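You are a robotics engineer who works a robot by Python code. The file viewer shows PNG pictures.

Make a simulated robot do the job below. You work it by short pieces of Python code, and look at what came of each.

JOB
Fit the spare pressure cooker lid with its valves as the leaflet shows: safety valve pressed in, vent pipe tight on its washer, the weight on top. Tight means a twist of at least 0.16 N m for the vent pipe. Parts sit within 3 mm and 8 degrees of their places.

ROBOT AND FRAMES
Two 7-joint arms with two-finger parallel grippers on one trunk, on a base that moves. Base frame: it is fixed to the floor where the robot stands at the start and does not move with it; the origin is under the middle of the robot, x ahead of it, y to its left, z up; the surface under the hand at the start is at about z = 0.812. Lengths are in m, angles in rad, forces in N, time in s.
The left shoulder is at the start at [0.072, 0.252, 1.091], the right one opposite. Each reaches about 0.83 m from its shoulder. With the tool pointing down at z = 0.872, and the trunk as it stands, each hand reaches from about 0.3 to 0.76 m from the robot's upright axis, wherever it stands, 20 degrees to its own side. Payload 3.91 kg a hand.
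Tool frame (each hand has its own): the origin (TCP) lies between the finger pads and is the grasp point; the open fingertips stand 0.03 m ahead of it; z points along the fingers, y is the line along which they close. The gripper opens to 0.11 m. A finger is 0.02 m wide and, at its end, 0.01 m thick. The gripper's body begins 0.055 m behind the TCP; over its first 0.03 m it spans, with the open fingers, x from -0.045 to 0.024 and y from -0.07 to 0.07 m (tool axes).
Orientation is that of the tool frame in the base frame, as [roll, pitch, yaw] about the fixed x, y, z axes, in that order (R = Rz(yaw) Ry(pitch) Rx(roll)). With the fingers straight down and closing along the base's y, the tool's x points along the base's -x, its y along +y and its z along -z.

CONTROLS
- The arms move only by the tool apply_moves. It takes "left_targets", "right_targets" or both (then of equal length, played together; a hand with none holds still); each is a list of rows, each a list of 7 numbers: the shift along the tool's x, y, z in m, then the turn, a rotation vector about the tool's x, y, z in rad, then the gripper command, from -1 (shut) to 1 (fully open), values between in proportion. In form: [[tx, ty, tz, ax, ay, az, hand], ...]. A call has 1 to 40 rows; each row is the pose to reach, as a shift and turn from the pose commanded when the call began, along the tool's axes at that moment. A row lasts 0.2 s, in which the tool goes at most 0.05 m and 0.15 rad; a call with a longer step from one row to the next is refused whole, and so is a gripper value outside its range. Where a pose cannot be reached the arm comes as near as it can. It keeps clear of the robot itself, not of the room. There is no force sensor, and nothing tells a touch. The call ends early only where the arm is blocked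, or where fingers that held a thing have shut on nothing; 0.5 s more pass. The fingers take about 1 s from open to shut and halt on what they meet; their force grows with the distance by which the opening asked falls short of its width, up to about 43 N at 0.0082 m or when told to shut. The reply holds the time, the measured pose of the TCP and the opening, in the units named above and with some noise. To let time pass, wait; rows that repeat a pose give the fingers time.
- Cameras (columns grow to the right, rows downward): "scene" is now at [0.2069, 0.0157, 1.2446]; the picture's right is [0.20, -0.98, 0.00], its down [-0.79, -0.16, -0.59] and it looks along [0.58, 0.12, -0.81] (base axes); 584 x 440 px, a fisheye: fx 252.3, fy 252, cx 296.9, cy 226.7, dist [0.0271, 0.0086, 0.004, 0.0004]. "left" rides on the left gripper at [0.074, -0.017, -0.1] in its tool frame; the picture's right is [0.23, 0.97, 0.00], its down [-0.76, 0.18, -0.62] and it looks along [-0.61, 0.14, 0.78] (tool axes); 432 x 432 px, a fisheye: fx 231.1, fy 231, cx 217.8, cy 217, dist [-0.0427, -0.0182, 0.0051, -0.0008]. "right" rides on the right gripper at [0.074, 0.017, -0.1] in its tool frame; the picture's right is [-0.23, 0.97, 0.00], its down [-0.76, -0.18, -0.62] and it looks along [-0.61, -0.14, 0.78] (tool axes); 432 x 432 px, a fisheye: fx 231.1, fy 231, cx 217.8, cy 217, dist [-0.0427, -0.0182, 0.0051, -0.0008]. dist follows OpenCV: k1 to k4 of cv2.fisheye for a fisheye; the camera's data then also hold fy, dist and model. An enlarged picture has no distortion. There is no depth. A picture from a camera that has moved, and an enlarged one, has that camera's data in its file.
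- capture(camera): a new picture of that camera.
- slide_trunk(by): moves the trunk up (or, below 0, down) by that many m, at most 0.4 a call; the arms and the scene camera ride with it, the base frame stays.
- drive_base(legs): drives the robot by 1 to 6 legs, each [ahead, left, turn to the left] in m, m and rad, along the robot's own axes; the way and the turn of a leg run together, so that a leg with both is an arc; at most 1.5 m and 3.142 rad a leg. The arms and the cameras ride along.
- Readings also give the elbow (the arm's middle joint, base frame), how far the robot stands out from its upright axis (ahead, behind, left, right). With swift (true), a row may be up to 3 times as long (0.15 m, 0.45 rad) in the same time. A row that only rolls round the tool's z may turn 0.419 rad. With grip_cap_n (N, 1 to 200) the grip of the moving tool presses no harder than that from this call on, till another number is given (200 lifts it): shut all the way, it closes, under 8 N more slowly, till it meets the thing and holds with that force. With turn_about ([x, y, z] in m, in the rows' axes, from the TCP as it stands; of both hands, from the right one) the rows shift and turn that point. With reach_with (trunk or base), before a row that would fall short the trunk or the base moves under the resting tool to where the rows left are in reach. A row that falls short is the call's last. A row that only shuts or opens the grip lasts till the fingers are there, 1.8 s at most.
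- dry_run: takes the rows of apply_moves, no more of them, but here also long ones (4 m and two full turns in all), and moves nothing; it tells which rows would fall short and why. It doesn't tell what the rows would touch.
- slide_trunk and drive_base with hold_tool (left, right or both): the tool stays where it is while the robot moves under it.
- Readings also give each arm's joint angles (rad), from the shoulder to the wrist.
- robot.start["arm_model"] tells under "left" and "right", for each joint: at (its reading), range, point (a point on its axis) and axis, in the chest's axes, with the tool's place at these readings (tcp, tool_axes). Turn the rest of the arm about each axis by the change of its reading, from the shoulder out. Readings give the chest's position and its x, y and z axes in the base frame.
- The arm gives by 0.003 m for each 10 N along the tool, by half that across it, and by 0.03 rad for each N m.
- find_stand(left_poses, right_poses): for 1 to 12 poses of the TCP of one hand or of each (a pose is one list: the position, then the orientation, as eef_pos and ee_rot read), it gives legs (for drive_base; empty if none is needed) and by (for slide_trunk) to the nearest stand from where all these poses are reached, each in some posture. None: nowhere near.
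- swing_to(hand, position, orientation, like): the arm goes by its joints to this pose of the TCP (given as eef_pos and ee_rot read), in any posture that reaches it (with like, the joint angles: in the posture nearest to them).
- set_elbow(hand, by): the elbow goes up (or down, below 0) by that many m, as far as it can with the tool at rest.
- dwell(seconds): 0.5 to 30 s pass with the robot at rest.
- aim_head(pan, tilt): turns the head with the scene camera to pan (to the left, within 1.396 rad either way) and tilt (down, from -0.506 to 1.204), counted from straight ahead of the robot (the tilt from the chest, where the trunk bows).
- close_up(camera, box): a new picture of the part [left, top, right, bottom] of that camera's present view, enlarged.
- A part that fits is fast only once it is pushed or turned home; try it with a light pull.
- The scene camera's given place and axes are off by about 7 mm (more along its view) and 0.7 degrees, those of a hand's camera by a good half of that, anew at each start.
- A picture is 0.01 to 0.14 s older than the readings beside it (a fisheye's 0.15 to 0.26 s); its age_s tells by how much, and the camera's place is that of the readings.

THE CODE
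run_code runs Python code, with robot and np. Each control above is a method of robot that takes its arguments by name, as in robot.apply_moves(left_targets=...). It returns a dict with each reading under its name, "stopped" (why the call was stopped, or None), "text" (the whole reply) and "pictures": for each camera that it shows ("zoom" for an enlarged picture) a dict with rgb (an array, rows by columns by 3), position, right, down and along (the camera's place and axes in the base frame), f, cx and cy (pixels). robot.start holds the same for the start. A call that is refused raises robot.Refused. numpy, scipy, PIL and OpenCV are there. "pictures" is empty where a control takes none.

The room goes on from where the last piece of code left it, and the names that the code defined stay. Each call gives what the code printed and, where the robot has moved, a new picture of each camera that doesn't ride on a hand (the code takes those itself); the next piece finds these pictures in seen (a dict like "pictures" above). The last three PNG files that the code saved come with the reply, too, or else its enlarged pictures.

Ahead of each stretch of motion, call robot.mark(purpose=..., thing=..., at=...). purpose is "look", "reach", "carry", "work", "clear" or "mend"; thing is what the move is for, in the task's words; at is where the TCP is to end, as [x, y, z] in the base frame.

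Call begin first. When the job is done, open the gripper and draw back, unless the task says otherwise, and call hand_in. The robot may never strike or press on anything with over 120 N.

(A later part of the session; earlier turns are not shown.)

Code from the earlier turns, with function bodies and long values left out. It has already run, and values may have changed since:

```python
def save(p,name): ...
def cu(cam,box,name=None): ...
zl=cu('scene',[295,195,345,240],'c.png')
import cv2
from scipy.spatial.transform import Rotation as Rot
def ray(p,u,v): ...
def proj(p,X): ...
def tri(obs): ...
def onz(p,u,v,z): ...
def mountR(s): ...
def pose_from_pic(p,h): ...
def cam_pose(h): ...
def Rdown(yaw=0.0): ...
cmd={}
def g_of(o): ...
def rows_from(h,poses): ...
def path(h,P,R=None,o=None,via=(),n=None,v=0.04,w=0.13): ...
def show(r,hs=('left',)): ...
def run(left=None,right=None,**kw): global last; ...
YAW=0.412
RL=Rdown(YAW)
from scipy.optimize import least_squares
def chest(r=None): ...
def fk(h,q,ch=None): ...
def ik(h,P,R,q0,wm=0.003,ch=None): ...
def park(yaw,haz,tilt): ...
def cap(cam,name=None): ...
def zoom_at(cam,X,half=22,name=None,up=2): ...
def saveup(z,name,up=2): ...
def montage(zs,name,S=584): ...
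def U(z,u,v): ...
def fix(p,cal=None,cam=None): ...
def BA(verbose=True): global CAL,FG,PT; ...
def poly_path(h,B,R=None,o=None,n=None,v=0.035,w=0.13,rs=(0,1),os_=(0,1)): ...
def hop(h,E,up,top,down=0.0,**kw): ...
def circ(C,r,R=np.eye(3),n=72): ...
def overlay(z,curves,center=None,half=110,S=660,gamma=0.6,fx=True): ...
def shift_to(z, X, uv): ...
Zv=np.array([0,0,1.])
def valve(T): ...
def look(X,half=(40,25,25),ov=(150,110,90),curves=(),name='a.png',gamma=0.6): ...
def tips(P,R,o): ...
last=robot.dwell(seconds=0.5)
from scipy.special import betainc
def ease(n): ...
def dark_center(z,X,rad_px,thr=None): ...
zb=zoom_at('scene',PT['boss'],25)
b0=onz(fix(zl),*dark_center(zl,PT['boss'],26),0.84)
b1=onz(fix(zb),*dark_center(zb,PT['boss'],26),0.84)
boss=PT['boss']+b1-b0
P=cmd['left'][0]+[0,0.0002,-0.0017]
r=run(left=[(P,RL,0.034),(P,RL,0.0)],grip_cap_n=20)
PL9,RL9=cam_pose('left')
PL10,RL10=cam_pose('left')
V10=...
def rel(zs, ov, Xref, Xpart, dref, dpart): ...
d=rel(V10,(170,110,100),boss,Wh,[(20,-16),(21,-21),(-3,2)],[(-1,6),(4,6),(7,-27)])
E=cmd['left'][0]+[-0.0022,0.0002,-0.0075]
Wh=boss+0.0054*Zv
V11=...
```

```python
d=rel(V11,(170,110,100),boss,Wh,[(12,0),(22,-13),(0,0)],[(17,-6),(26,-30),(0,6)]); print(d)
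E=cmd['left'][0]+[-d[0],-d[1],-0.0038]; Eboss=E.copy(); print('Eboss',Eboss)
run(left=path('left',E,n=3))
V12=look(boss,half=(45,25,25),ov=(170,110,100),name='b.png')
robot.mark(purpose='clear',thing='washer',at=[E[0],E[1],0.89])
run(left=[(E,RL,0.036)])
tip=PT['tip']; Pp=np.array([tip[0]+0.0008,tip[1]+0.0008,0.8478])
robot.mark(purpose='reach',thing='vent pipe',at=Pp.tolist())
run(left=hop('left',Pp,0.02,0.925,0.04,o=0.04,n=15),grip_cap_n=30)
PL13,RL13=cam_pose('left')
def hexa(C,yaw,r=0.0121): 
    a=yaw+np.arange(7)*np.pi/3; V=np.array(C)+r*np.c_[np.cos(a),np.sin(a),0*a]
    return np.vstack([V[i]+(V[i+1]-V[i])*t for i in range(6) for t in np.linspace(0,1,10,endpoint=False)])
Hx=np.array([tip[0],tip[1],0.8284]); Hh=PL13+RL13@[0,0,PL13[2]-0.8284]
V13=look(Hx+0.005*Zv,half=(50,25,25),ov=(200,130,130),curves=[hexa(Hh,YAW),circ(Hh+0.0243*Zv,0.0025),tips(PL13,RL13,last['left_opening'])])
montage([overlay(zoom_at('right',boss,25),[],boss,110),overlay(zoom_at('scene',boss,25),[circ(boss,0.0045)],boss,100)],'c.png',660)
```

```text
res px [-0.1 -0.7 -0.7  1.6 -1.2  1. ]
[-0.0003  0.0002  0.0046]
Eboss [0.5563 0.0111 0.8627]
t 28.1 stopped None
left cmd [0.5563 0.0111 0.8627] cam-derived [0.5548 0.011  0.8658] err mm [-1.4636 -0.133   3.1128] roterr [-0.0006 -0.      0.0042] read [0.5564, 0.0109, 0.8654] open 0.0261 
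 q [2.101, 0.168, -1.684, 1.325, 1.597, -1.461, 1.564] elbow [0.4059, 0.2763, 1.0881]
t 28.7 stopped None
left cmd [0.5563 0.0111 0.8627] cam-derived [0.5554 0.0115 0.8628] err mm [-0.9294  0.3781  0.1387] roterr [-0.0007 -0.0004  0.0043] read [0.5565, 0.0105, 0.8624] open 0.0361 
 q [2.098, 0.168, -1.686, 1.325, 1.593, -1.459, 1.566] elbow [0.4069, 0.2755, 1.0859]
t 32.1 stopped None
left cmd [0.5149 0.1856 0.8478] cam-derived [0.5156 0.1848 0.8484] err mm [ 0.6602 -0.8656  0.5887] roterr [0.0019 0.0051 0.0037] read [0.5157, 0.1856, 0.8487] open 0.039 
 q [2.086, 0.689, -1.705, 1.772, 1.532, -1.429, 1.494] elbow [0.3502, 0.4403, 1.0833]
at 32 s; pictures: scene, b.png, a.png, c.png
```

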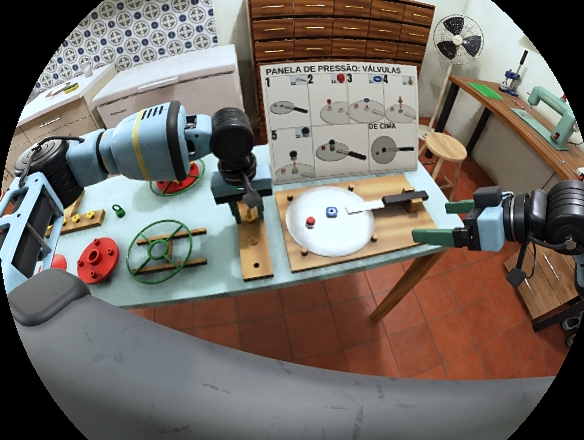

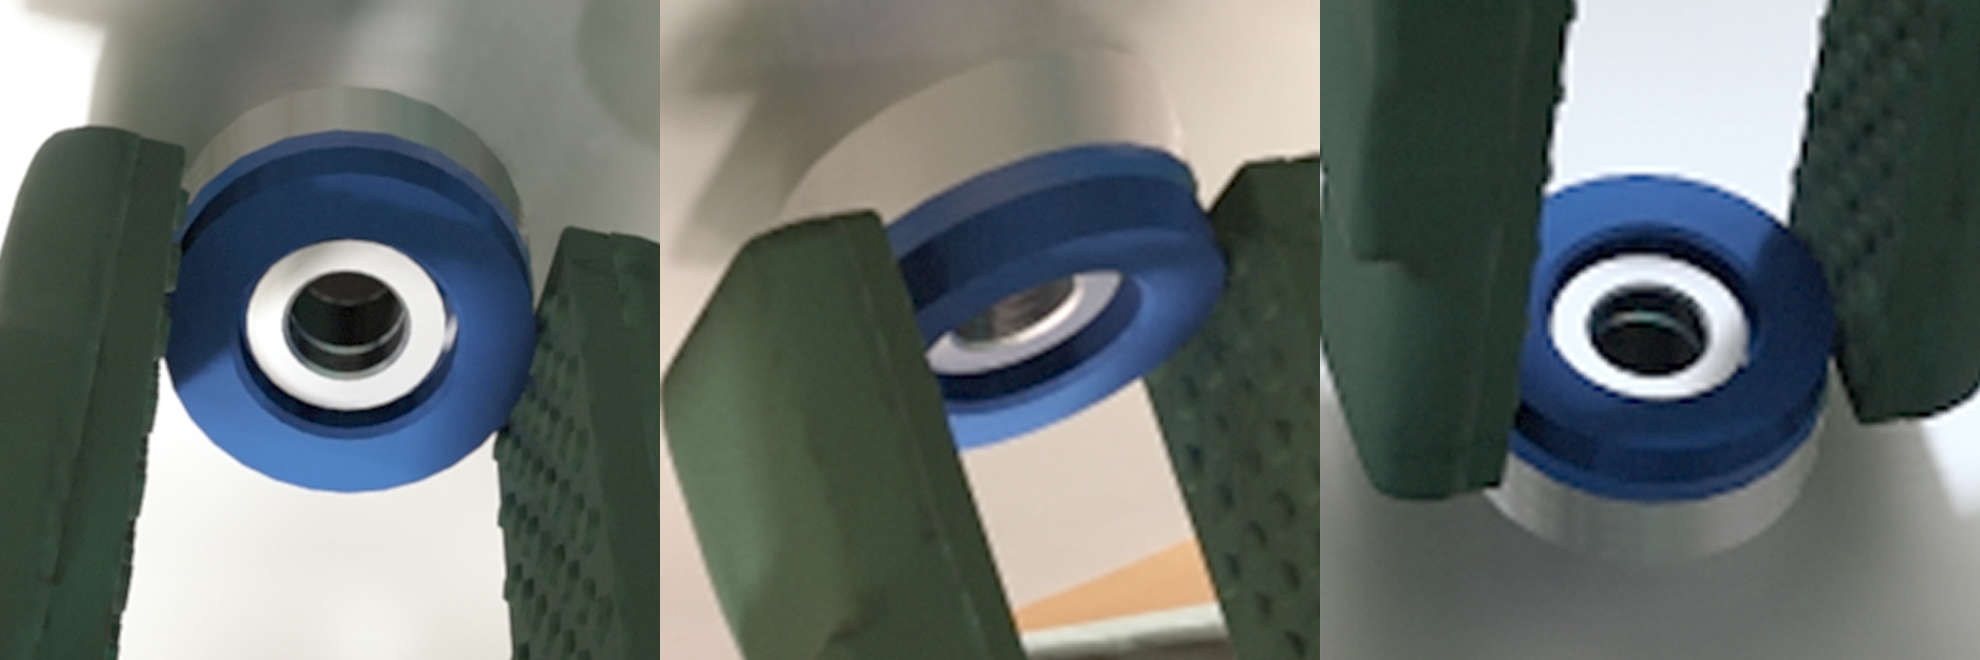

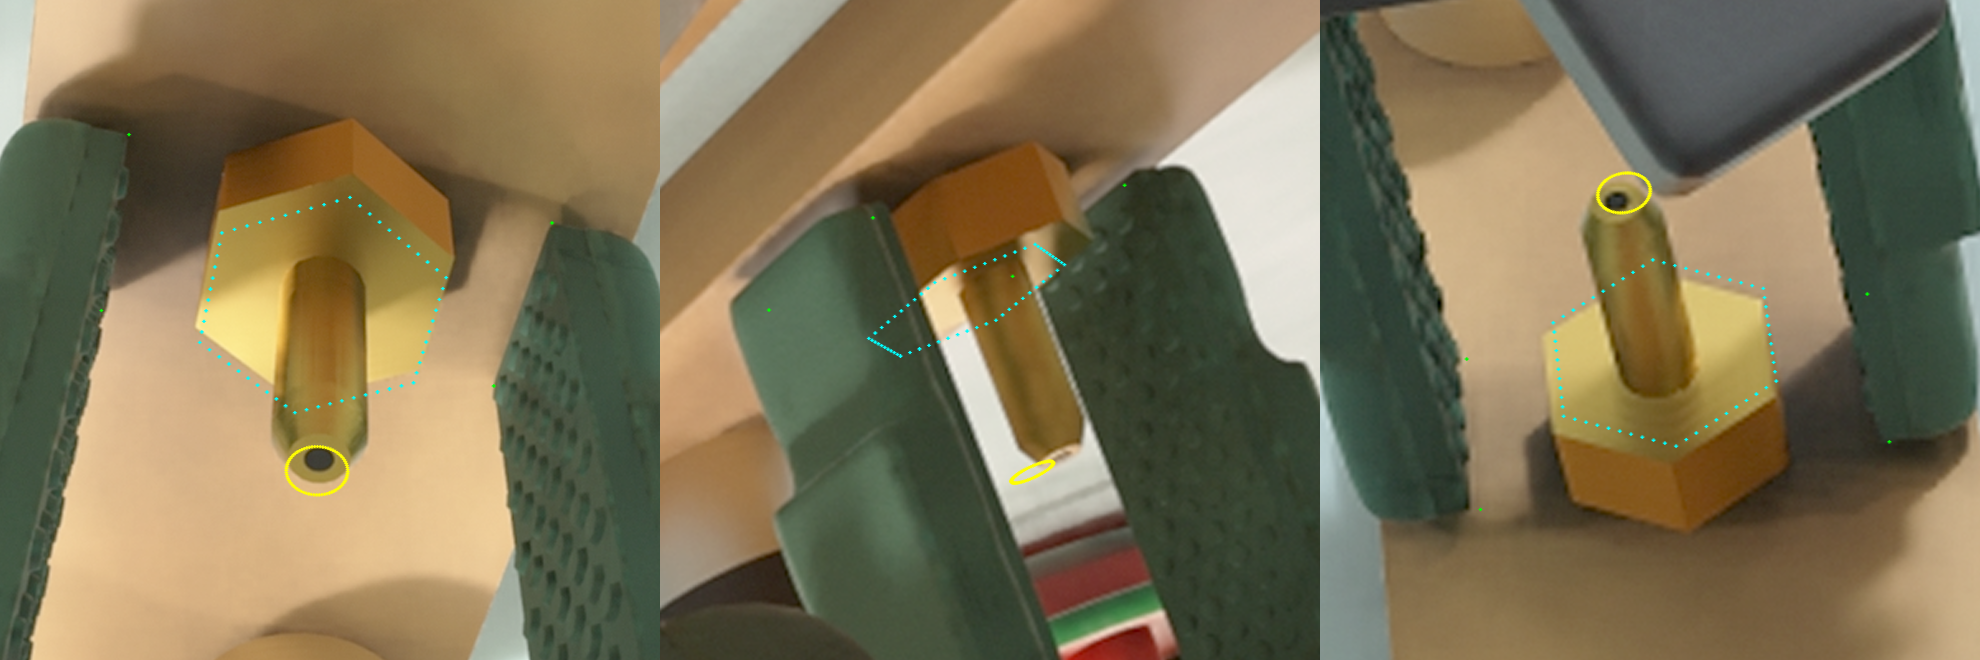

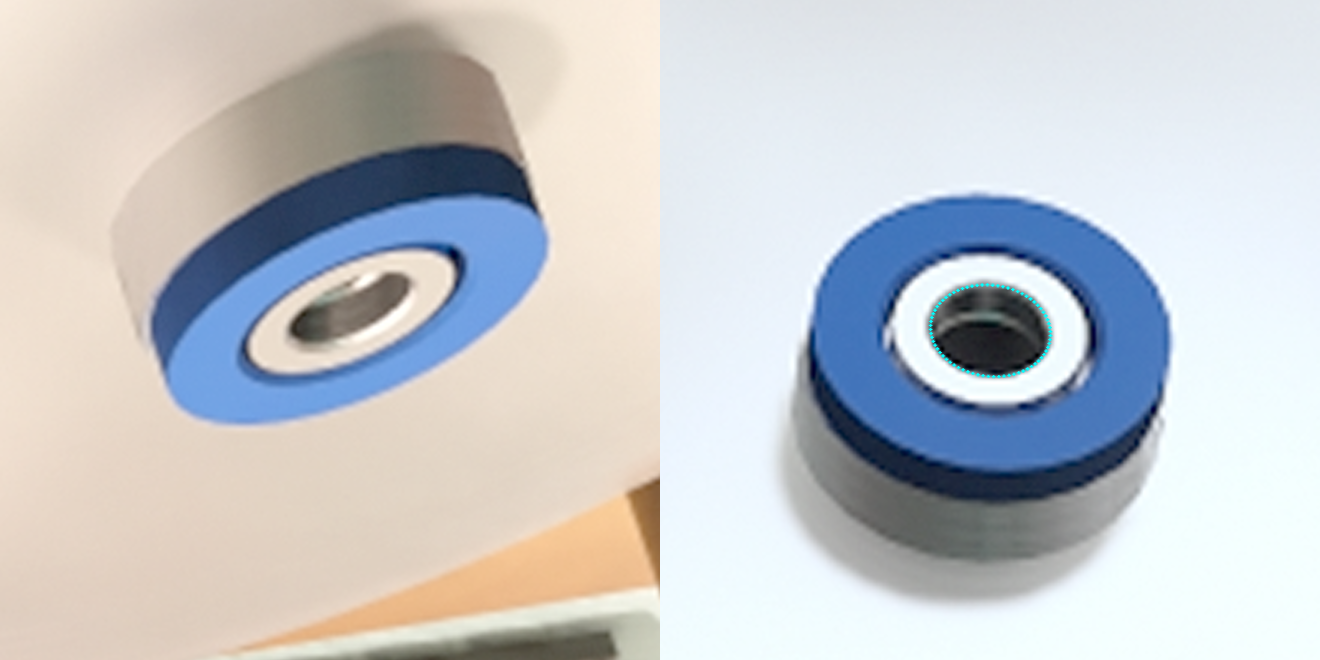

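```python
P=cmd['left'][0]+RL@[0.0016,0.0003,0]
r=run(left=[(P,RL,0.03),(P,RL,0.0)],grip_cap_n=20)
assert 0.017<r['left_opening']<0.0225
robot.mark(purpose='carry',thing='vent pipe',at=[boss[0],boss[1],0.878])
Y0=YAW+1.28
E=np.array([Eboss[0],Eboss[1],0.888])
pp=hop('left',E,0.022,0.925,0.01,R=Rdown(Y0),n=22,rs=(0.08,1))
# spread the wrist's turn evenly over the way
k0=4; ss=np.r_[np.zeros(k0),betainc(1.5,2.0,np.arange(1,23-k0)/(22-k0))]
pp=[(p,Rdown(YAW+1.28*s),o) for (p,_,o),s in zip(pp,ss)]
print(np.diff(ss).max()*1.28,pp[k0-1][0],robot.dry_run(left_targets=rows_from('left',pp))['text'])
run(left=pp)
PL14,RL14=cam_pose('left')
def pipe_curves(Hh,yaw): return [hexa(Hh,yaw),circ(Hh+0.0243*Zv,0.0025),circ(boss,0.0134),hexa(Hh-0.0117*Zv,yaw),circ(Hh-0.0197*Zv,0.004),circ(boss,0.0045)]
Hh=PL14+RL14@[0,0,0.02]
V14=look(boss+[0,0,0.018],half=(55,32,28),ov=(200,150,150),curves=pipe_curves(Hh,Y0))
print(Hh-boss)
```

```text
t 33.4 stopped None
left cmd [0.5133 0.1853 0.8478] cam-derived [0.513  0.1865 0.8476] err mm [-0.3234  1.2336 -0.1673] roterr [0.0023 0.0058 0.0054] read [0.5139, 0.1862, 0.8474] open 0.0238 
 q [2.082, 0.695, -1.705, 1.78, 1.529, -1.429, 1.497] elbow [0.3489, 0.4408, 1.0836]
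Traceback (most recent call last):
  File "code31", line 3, in <module>
    assert 0.017<r['left_opening']<0.0225
           ^^^^^^^^^^^^^^^^^^^^^^^^^^^^^^
AssertionError
at 33 s; pictures: scene
```

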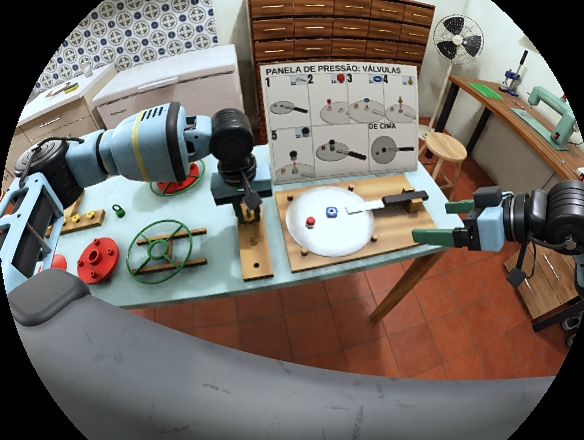

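```python
PL14,RL14=cam_pose('left'); Hh=PL14+RL14@[0,0,PL14[2]-0.8284]
V14=look(Hx+0.005*Zv,half=(40,25,25),ov=(170,100,110),curves=[hexa(Hh,YAW),circ(Hh+0.0243*Zv,0.0025)])
```

```text
at 33 s; pictures: a.png
```

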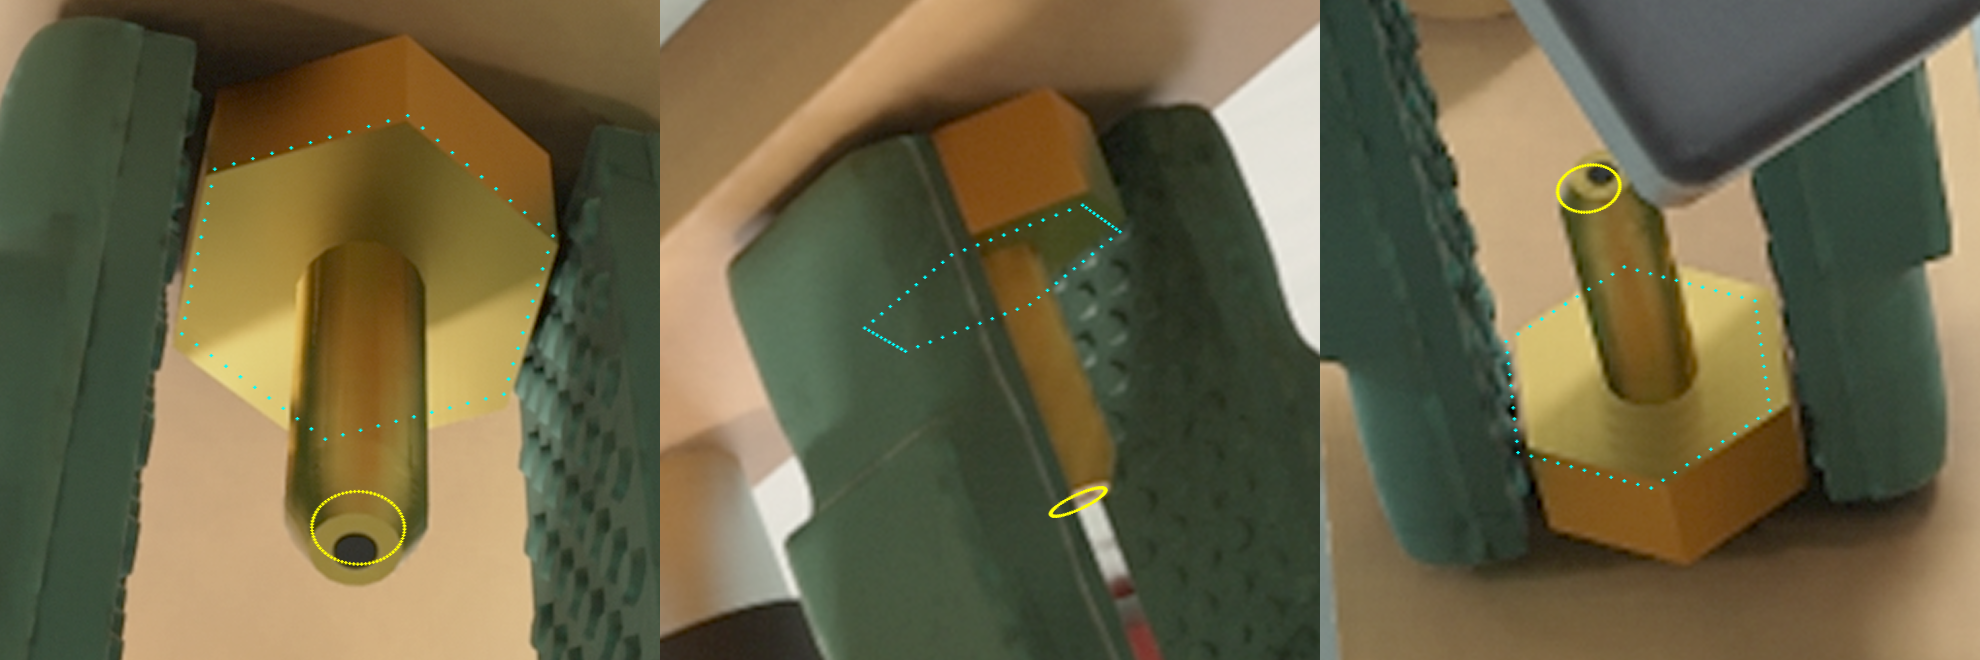

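```python
robot.mark(purpose='carry',thing='vent pipe',at=[boss[0],boss[1],0.878])
Y0=YAW+1.28
E=np.array([Eboss[0],Eboss[1],0.888])
N=22
pp=hop('left',E,0.022,0.925,0.01,n=N)
k0=3; ss=np.r_[np.zeros(k0),betainc(1.5,2.0,np.arange(1,N+1-k0)/(N-k0))]
pp=[(p,Rdown(YAW+1.28*s),o) for (p,_,o),s in zip(pp,ss)]
dr=robot.dry_run(left_targets=rows_from('left',pp))['text']
print(np.diff(ss).max()*1.28,pp[k0-1][0],dr)
assert 'every row' in dr
run(left=pp)
PL14,RL14=cam_pose('left')
def pipe_curves(Hh,yaw): return [hexa(Hh,yaw),circ(Hh+0.0243*Zv,0.0025),circ(boss,0.0134),hexa(Hh-0.0117*Zv,yaw),circ(Hh-0.0197*Zv,0.004),circ(boss,0.0045)]
Hh=PL14+RL14@[0,0,0.019]
V14=look(boss+[0,0,0.018],half=(55,32,28),ov=(200,150,150),curves=pipe_curves(Hh,Y0))
print(Hh-boss)
```

```text
0.09713903686027742 [0.5134 0.1851 0.8728] every row is in reach
t 38.3 stopped None
left cmd [0.5563 0.0111 0.888 ] cam-derived [0.5552 0.0105 0.8889] err mm [-1.1262 -0.6466  0.9023] roterr [-0.0019 -0.0009  0.0015] read [0.5567, 0.0095, 0.8892] open 0.0238 
 q [2.15, 0.168, -1.679, 1.328, 1.642, -1.487, 2.847] elbow [0.403, 0.2791, 1.101]
[-0.0016 -0.0001  0.0299]
at 38 s; pictures: scene, a.png
```

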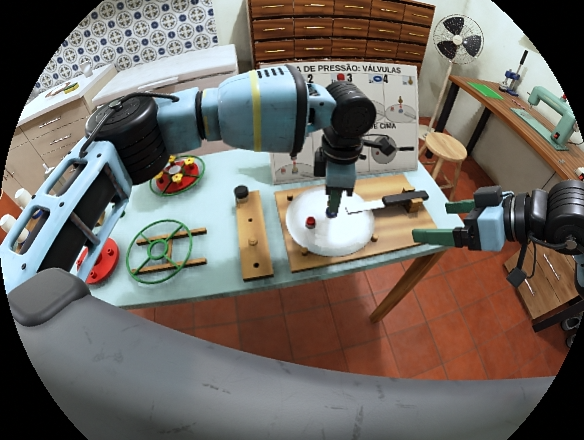

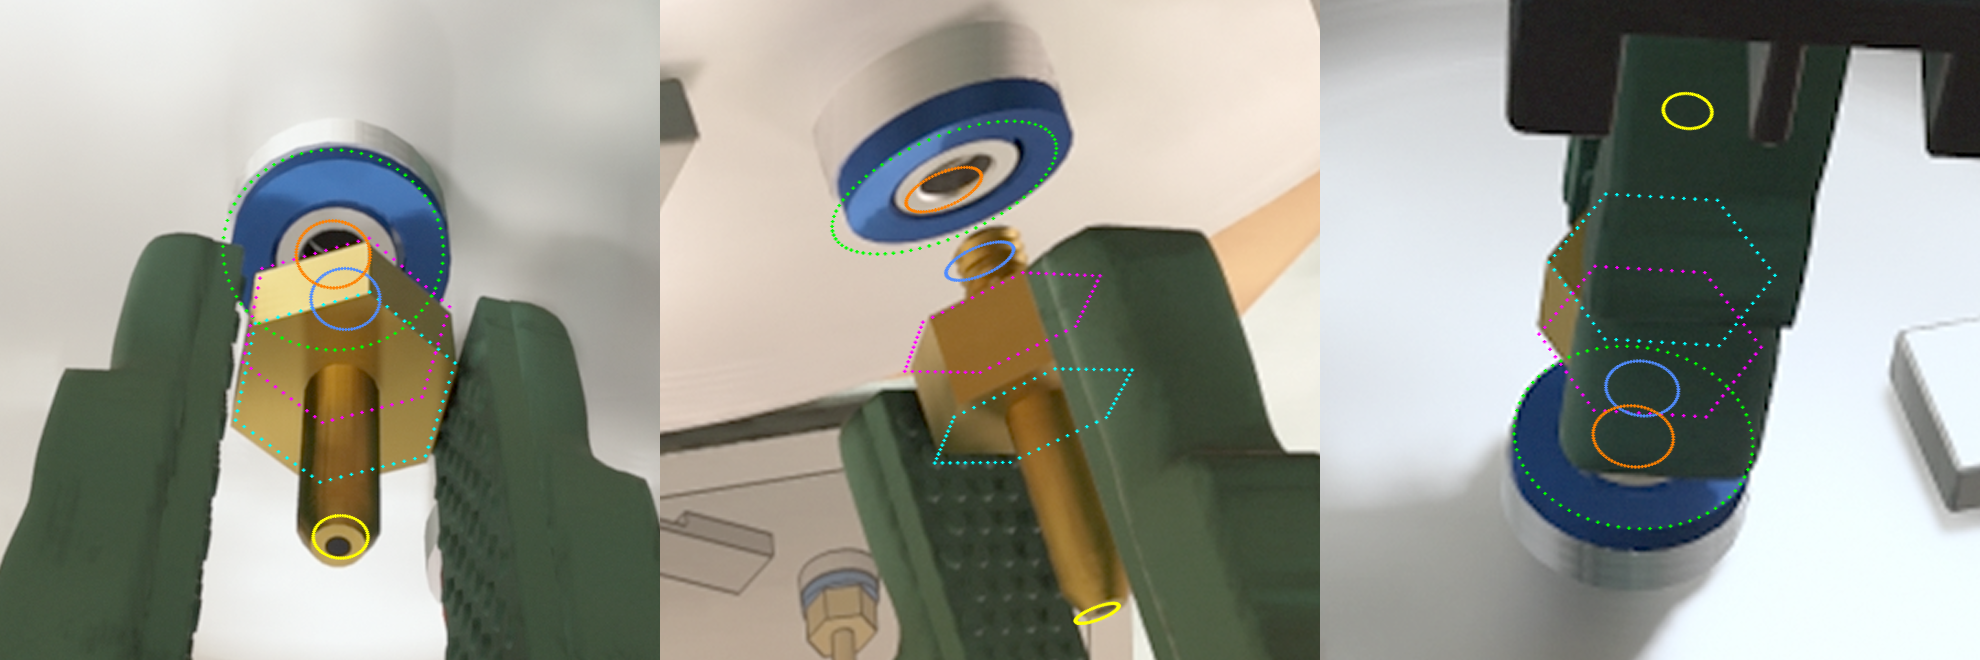

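```python
cv=[hexa(Hh,Y0),circ(boss,0.007),circ(boss-0.004*Zv,0.0137),hexa(Hh-0.011*Zv,Y0),circ(Hh-0.0197*Zv,0.0035),circ(boss,0.0045)]
montage([overlay(V14[0],cv,boss+0.009*Zv,100,S=800),overlay(V14[1],cv,boss+0.011*Zv,90,S=800)],'a.png',800)
```

```text
at 38 s; pictures: a.png
```

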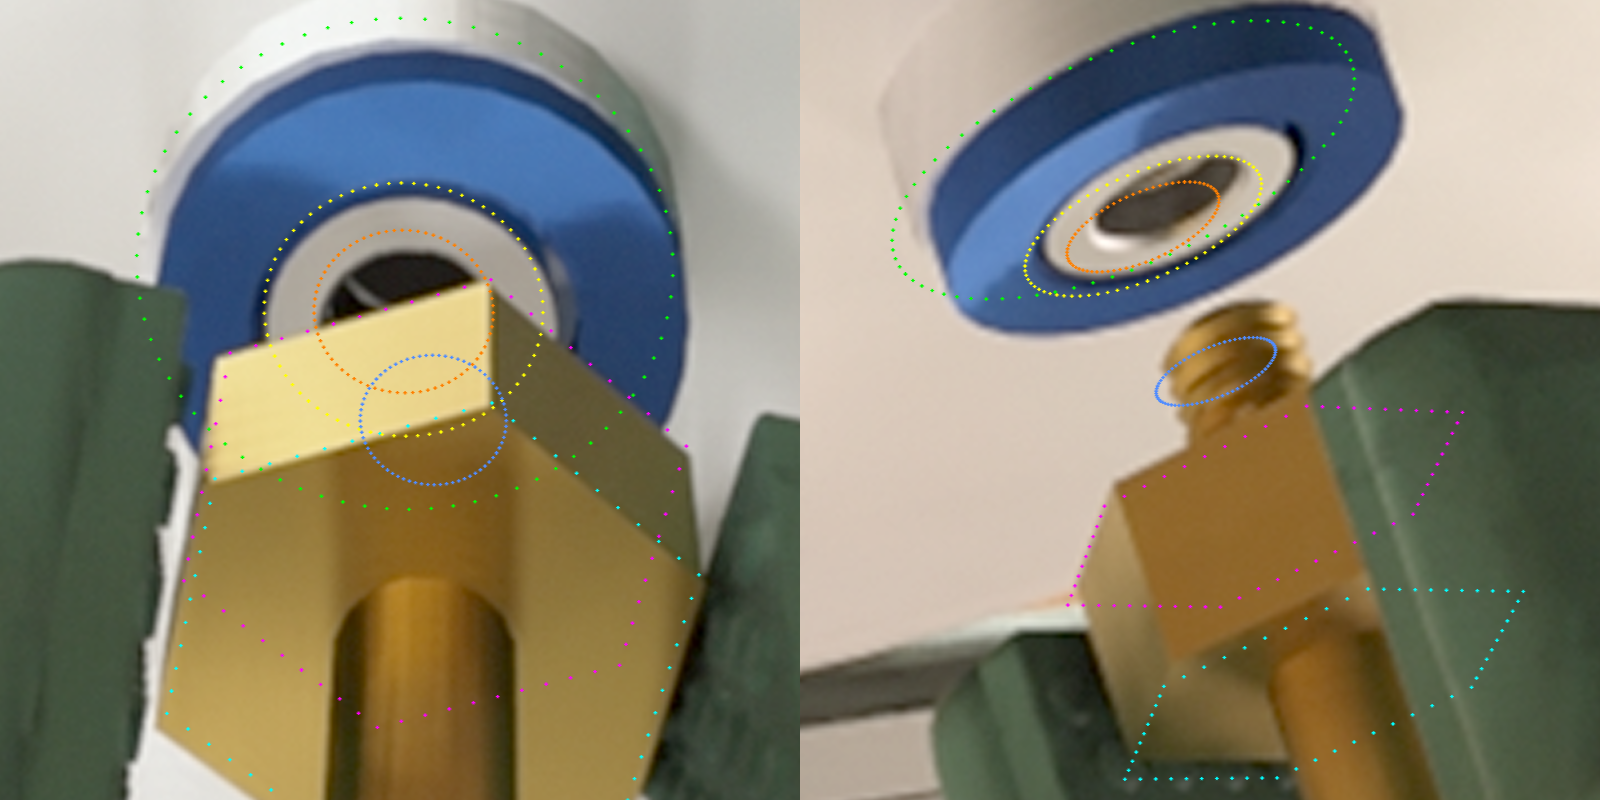

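```python
d=rel(V14,(330/4,330/4.444,150),boss,Hh,[(9,19),(28,-26),(-3,0)],[(0,2),(12,-17),(-3,-8)]); print(d)
E=cmd['left'][0]+[-d[0],-d[1],-(d[2]-0.0205-0.0015)]
run(left=path('left',E,n=6))
Hh=boss+0.022*Zv
V15=look(boss+[0,0,0.012],half=(50,28,28),ov=(200,150,150),curves=pipe_curves(Hh,Y0),name='b.png')
cv=[hexa(Hh,Y0,0.0123),circ(boss,0.0073),circ(boss-0.004*Zv,0.0137),hexa(Hh-0.011*Zv,Y0,0.0123),circ(Hh-0.0197*Zv,0.0035),circ(boss,0.0045)]
montage([overlay(V15[0],cv,boss+0.009*Zv,110,S=660),overlay(V15[1],cv,boss+0.008*Zv,82.5,S=660),overlay(V15[2],cv,boss+0.008*Zv,82.5,S=660)],'a.png',660)
```

```text
res px [-1.3  1.3  0.4 -0.5  2.   1.4]
[-0.0009 -0.0005  0.0299]
t 39.6 stopped None
left cmd [0.5572 0.0116 0.8801] cam-derived [0.5569 0.012  0.8803] err mm [-0.24    0.4192  0.2013] roterr [-0.0028 -0.0006  0.0019] read [0.5581, 0.011, 0.8802] open 0.0238 
 q [2.136, 0.168, -1.684, 1.319, 1.632, -1.478, 2.84] elbow [0.4044, 0.2787, 1.0977]
at 40 s; pictures: scene, b.png, a.png
```

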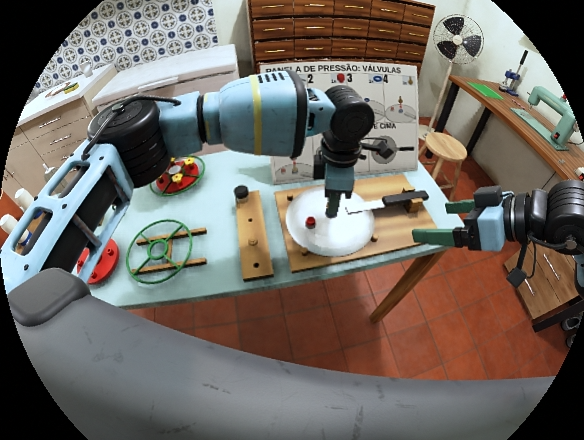

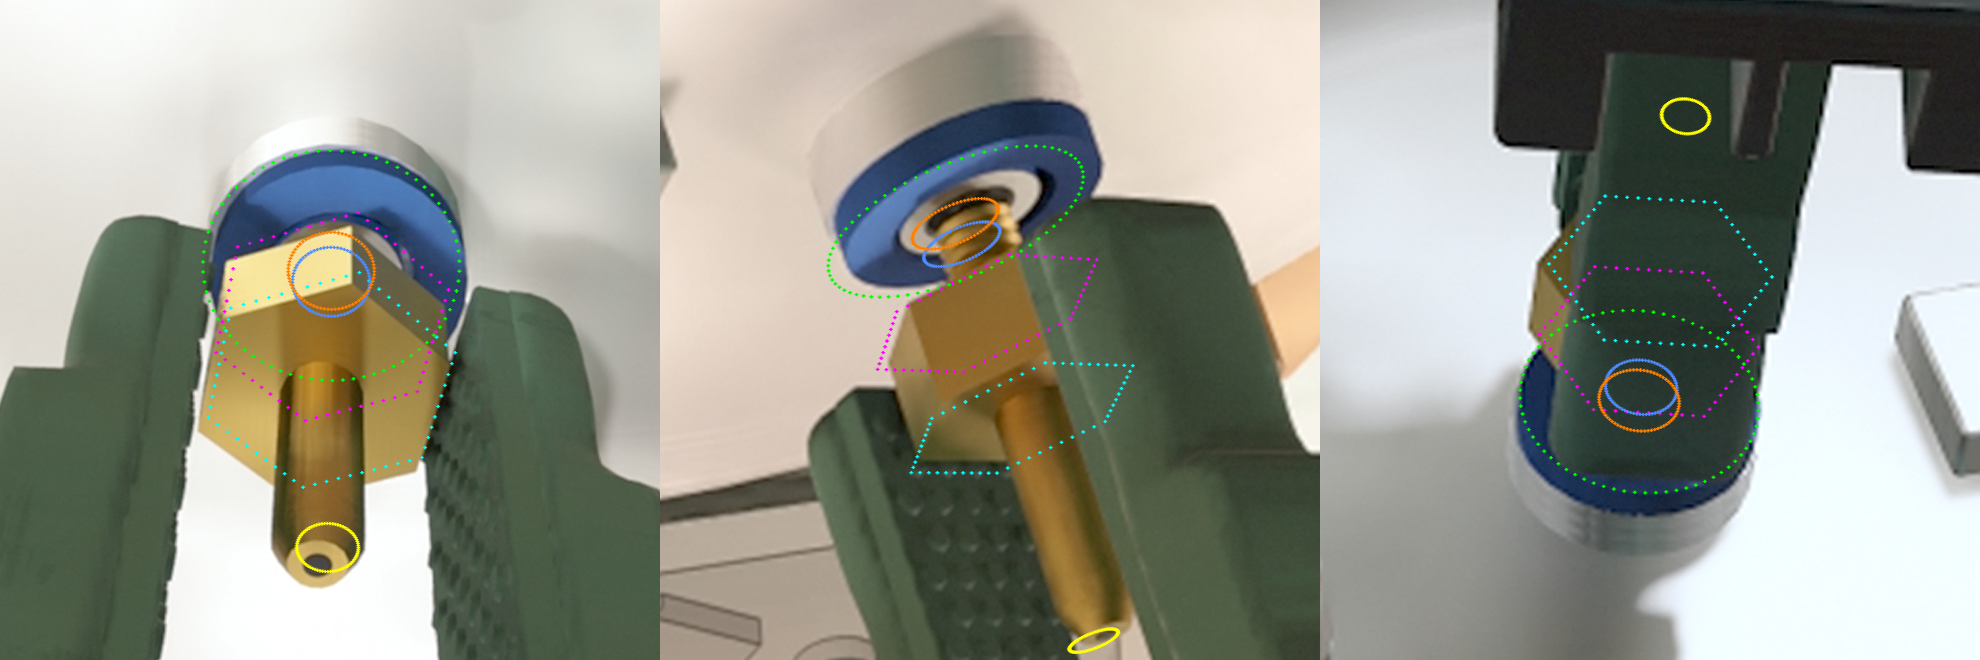

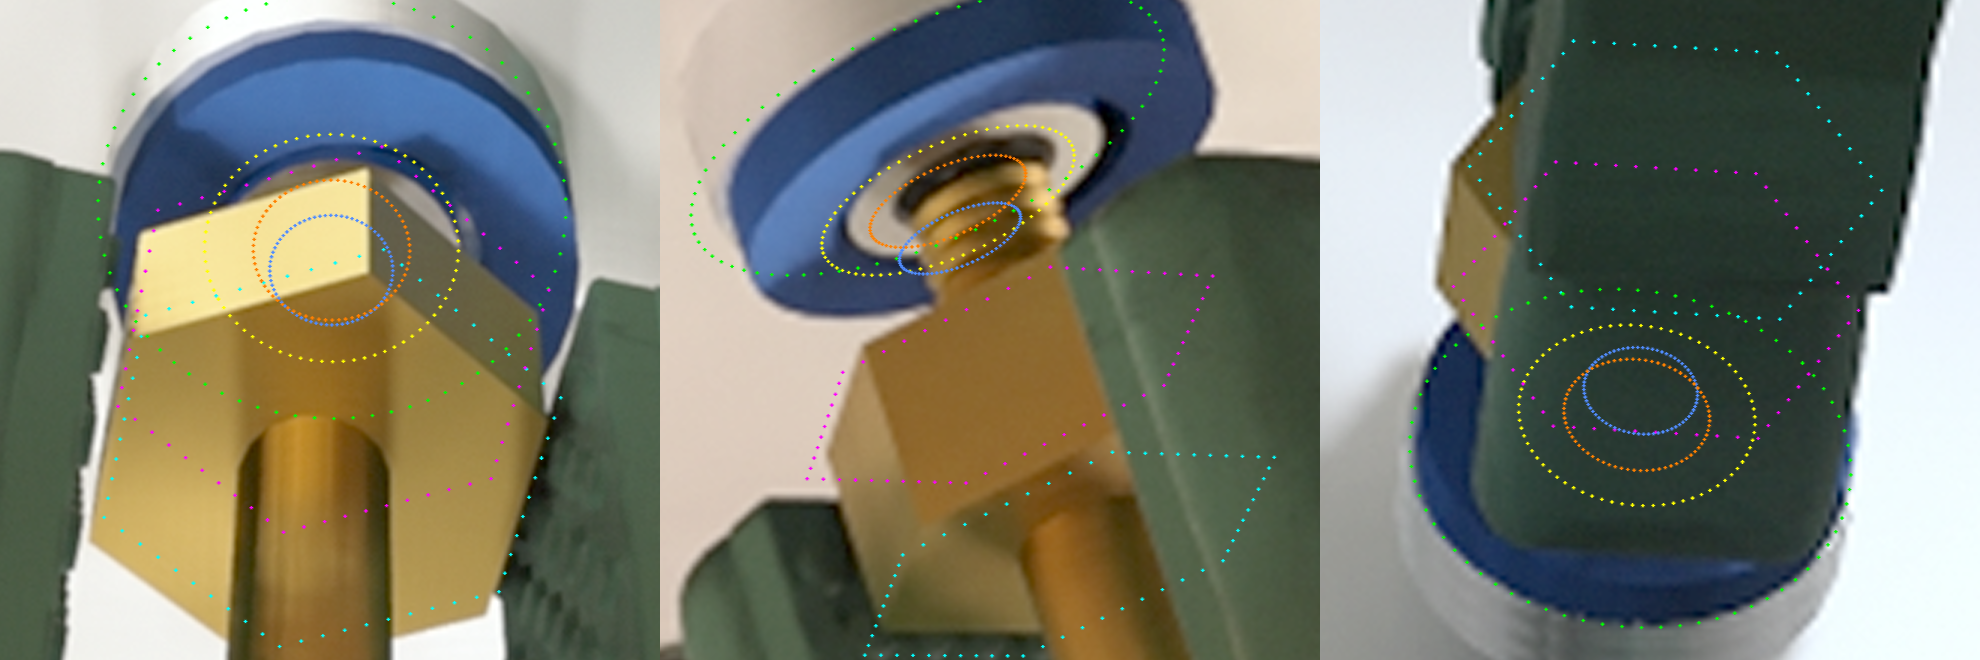

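```python
d=rel(V15,(110,82.5,82.5),boss,Hh,[(8,24),(28,-20),(-4,0)],[(-14,20),(23,-25),(-16,-12)]); print(d)
E=cmd['left'][0]+[-0.8*d[0],-0.8*d[1],-0.0055]
S=cmd['left'][0]
run(left=path('left',E,via=[[E[0],E[1],S[2]]],n=6))
Hh=boss+0.018*Zv
def pipe_look(Hh,yaw,name='a.png'):
    cv=[hexa(Hh,yaw,0.0123),circ(boss,0.0073),circ(boss-0.004*Zv,0.0137),hexa(Hh-0.011*Zv,yaw,0.0123),circ(Hh+0.0243*Zv,0.0025)]
    return look(boss+[0,0,0.013],half=(50,28,28),ov=(165,110,110),curves=cv,name=name)
V16=pipe_look(Hh,Y0)
```

```text
res px [-0.2  0.7 -0.9  0.8  0.1  1.6]
[0.001  0.0007 0.0213]
t 40.9 stopped None
left cmd [0.5564 0.011  0.8746] cam-derived [0.5563 0.0112 0.8764] err mm [-0.0692  0.1174  1.8413] roterr [0.0016 0.0005 0.0008] read [0.5571, 0.0111, 0.8766] open 0.0238 
 q [2.129, 0.166, -1.686, 1.325, 1.623, -1.471, 2.845] elbow [0.4055, 0.2788, 1.0956]
at 41 s; pictures: scene, a.png
```

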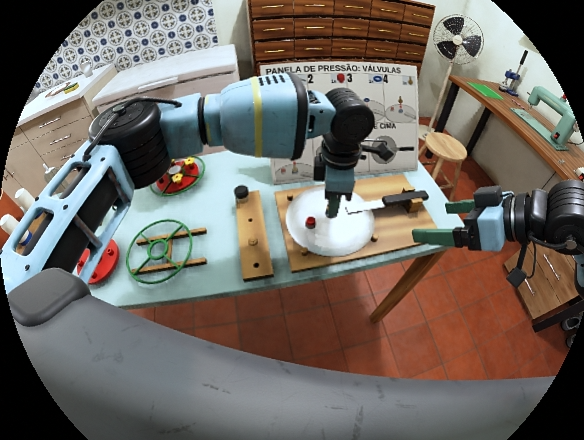

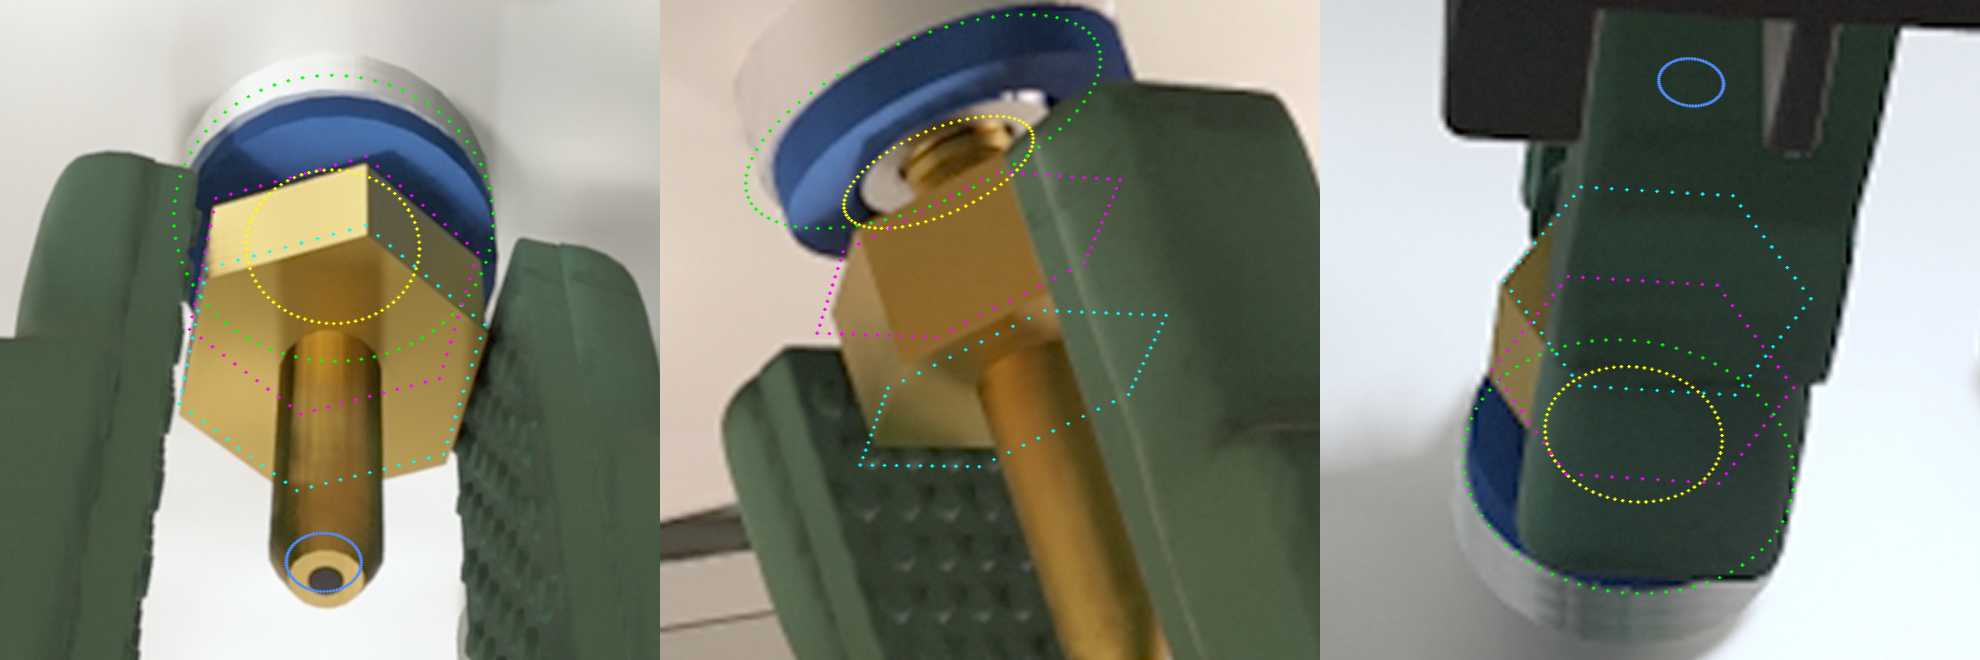

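```python
robot.mark(purpose='work',thing='vent pipe',at=[boss[0],boss[1],0.871])
yaw=Y0
def trap(n,k=2.0):
    v=np.minimum(1,np.minimum((np.arange(n)+0.7)/k,(n-np.arange(n)-0.5)/k)); return np.cumsum(v)/v.sum()
def turn_path(dyaw,dz=0,o=None,step=0.33,dxy=(0,0)):
    P0,R0,o0=cmd['left']; n=2
    while np.diff(np.r_[0,trap(n)]).max()*abs(dyaw)>step: n+=1
    return [(P0+np.array([*dxy,dz])*s,Rdown(yaw+dyaw*s),o0 if o is None else o) for s in trap(n)]
LOG=[]
def turn(dyaw,dz=0,o=None,step=0.33,dxy=(0,0),**kw):
    global yaw
    r=run(left=turn_path(dyaw,dz,o,step,dxy),**kw); yaw+=dyaw
    P,R=cam_pose('left'); LOG.append((yaw,cmd['left'][0][2],P[2],r['left_eef_pos'][2],Rot.from_matrix(cmd['left'][1].T@R).as_rotvec()[2],r['left_opening']))
    return r
try:
    turn(-2.6,-0.0012)
except robot.Refused as e:
    print('refused',e)
else:
    P,R=cam_pose('left'); V17=pipe_look(np.array([boss[0],boss[1],P[2]-0.0184]),yaw)
```

```text
t 43.3 stopped None
left cmd [0.5564 0.011  0.8734] cam-derived [0.555  0.0118 0.8752] err mm [-1.4246  0.7197  1.8457] roterr [ 0.0002 -0.0019 -0.0017] read [0.5565, 0.0117, 0.8759] open 0.0238 
 q [2.1, 0.173, -1.649, 1.328, 1.588, -1.491, 0.248] elbow [0.4068, 0.2799, 1.0888]
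at 43 s; pictures: scene, a.png
```

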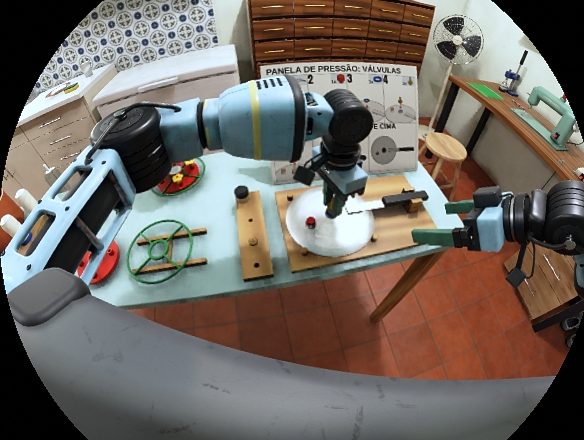

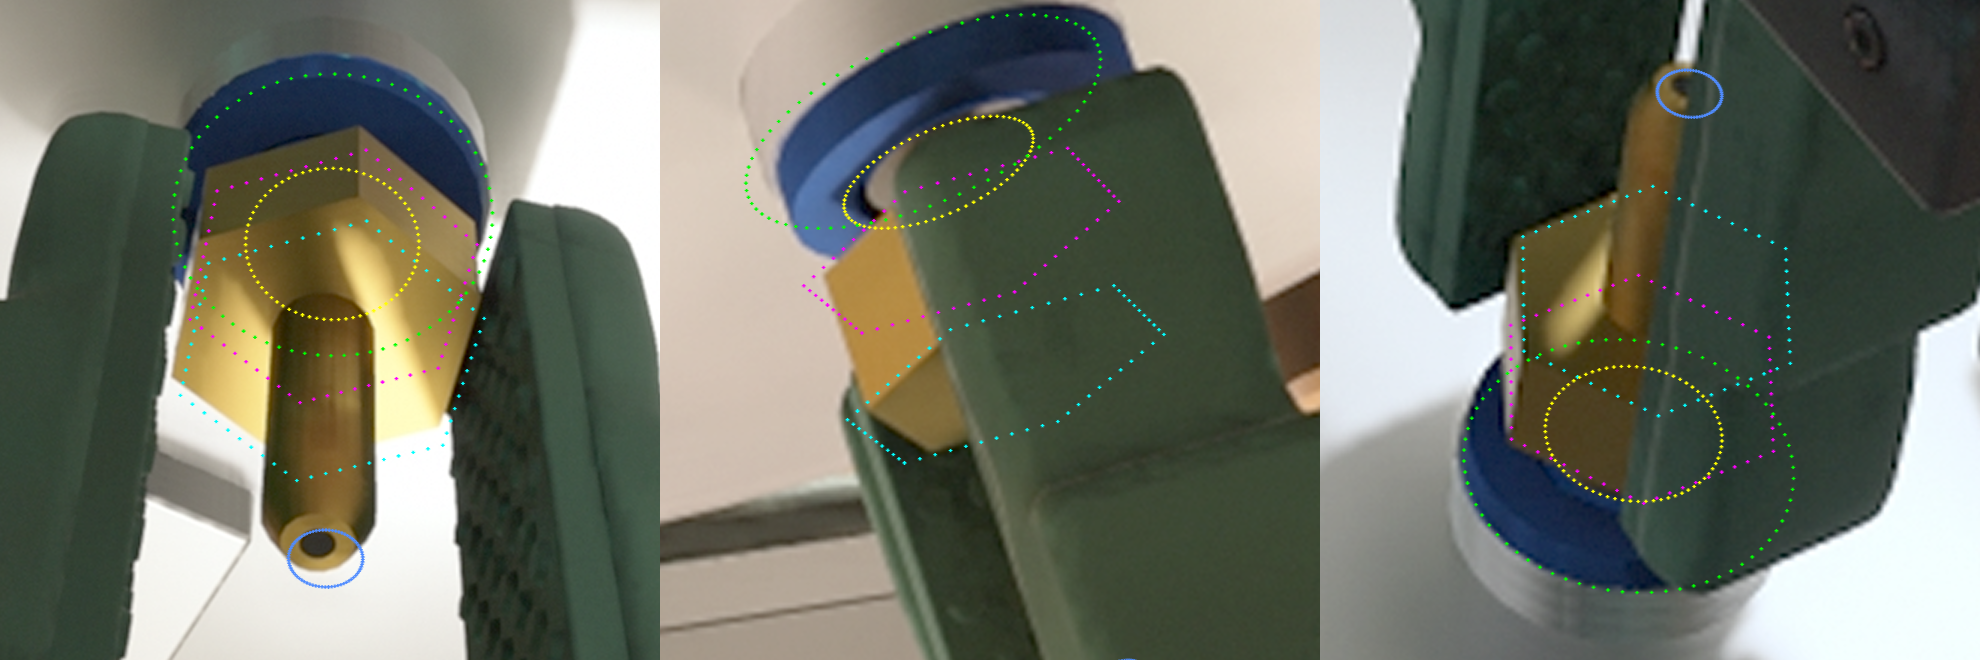

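```python
print(robot.dry_run(left_targets=rows_from('left',turn_path(-3.16,-0.0011)))['text'])
turn(-3.16,-0.0011,dxy=(0.0004,-0.0002))
P,R=cam_pose('left'); V18=pipe_look(np.array([boss[0],boss[1],P[2]-0.0184]),yaw)
```

```text
every row is in reach
t 46.0 stopped None
left cmd [0.5568 0.0108 0.8723] cam-derived [0.5564 0.0105 0.8755] err mm [-0.3313 -0.2942  3.2005] roterr [ 0.0017 -0.0003  0.0043] read [0.5575, 0.0108, 0.8738] open 0.0238 
 q [2.098, 0.168, -1.642, 1.321, 1.583, -1.503, -2.918] elbow [0.4059, 0.2782, 1.0866]
at 46 s; pictures: scene, a.png
```

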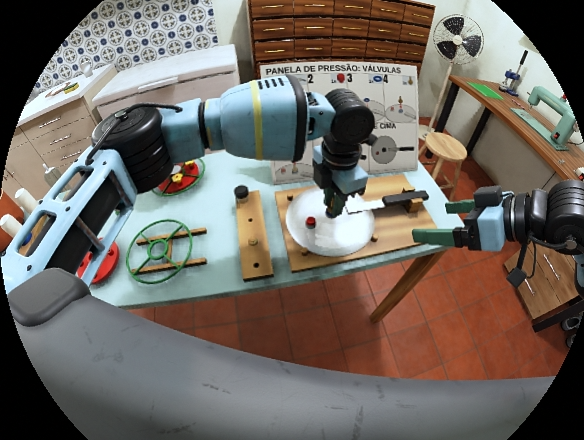

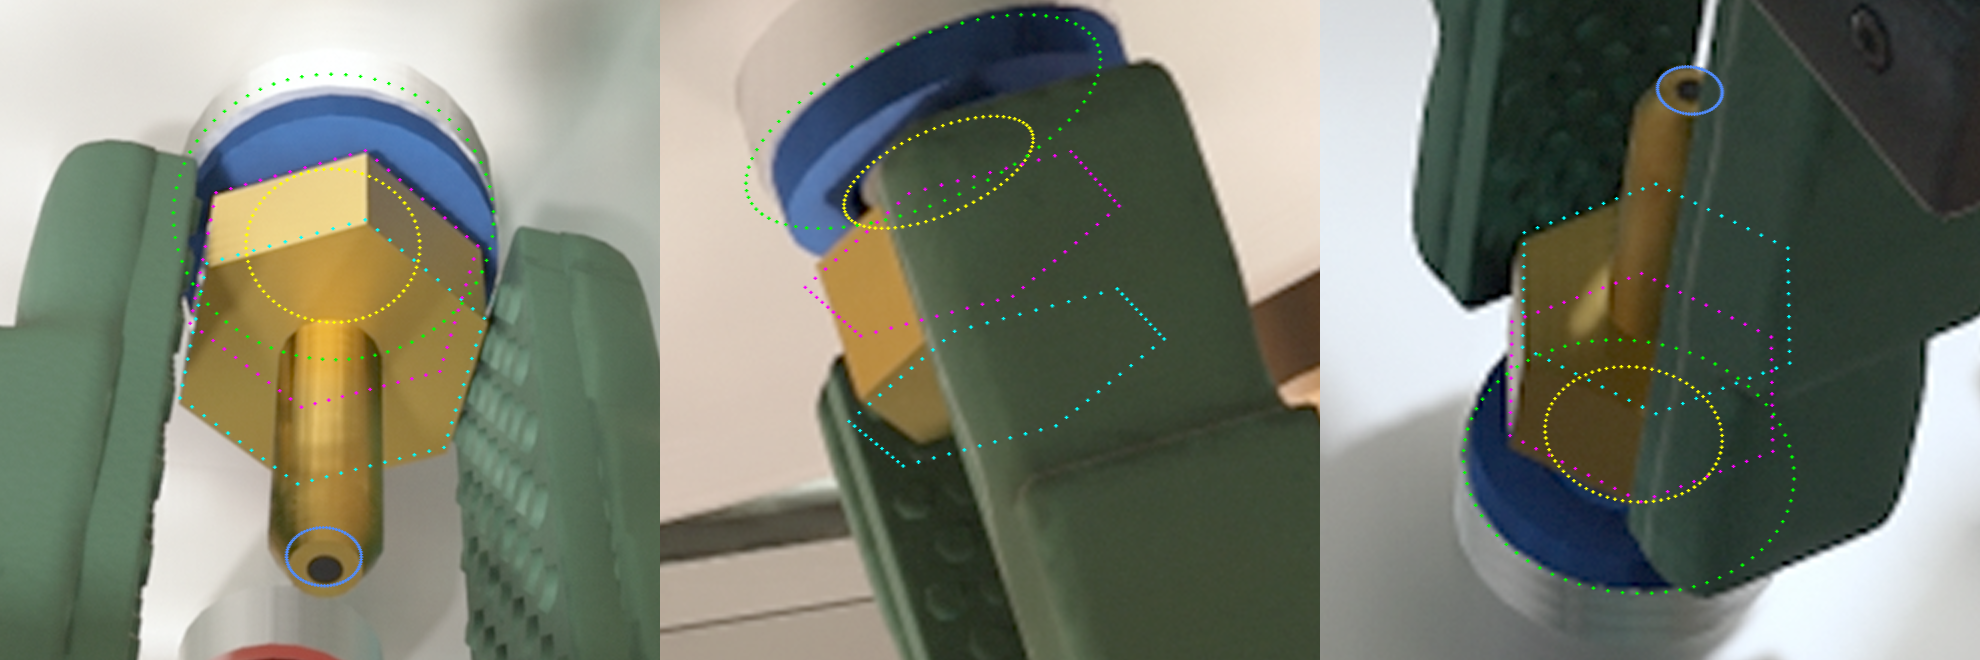

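```python
def regrip(back=5*np.pi/3,z=0.8742,cap_n=20):
    global yaw
    P=cmd['left'][0].copy(); P[2]=z; R0=cmd['left'][1]
    save_=cmd['left']; cmd['left']=[P,R0,0.035]; tp=turn_path(back,0,0.035,step=0.41); cmd['left']=save_
    r=run(left=[(P,R0,0.035)]+tp+[(P,tp[-1][1],0.03),(P,tp[-1][1],0.0)],grip_cap_n=cap_n); yaw+=back
    return r
P=cmd['left'][0].copy(); P[2]=0.8742
run(left=[(P,cmd['left'][1],0.035)])
V19=pipe_look(np.array([boss[0],boss[1],0.856]),yaw,'b.png')
def rewind(back=5*np.pi/3,cap_n=20):
    global yaw
    tp=turn_path(back,0,0.035,step=0.41); P=tp[-1][0]
    r=run(left=tp+[(P,tp[-1][1],0.0)],grip_cap_n=cap_n); yaw+=back
    return r
rewind()
V20=pipe_look(np.array([boss[0],boss[1],0.856]),yaw)
```

```text
t 46.7 stopped None
left cmd [0.5568 0.0108 0.8742] cam-derived [0.5563 0.0107 0.8742] err mm [-0.4754 -0.1643  0.0222] roterr [ 0.0019 -0.0007  0.0057] read [0.5574, 0.0117, 0.8745] open 0.0349 
 q [2.096, 0.169, -1.642, 1.325, 1.581, -1.503, -2.918] elbow [0.4064, 0.2803, 1.0887]
t 51.1 stopped None
left cmd [0.5568 0.0108 0.8742] cam-derived [0.5566 0.0108 0.8747] err mm [-0.1381 -0.0552  0.4977] roterr [-0.0003  0.0042  0.0005] read [0.5574, 0.0117, 0.8748] open 0.0239 
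 q [2.121, 0.169, -1.684, 1.323, 1.62, -1.468, 2.32] elbow [0.4047, 0.2802, 1.0953]
at 51 s; pictures: scene, b.png, a.png
```

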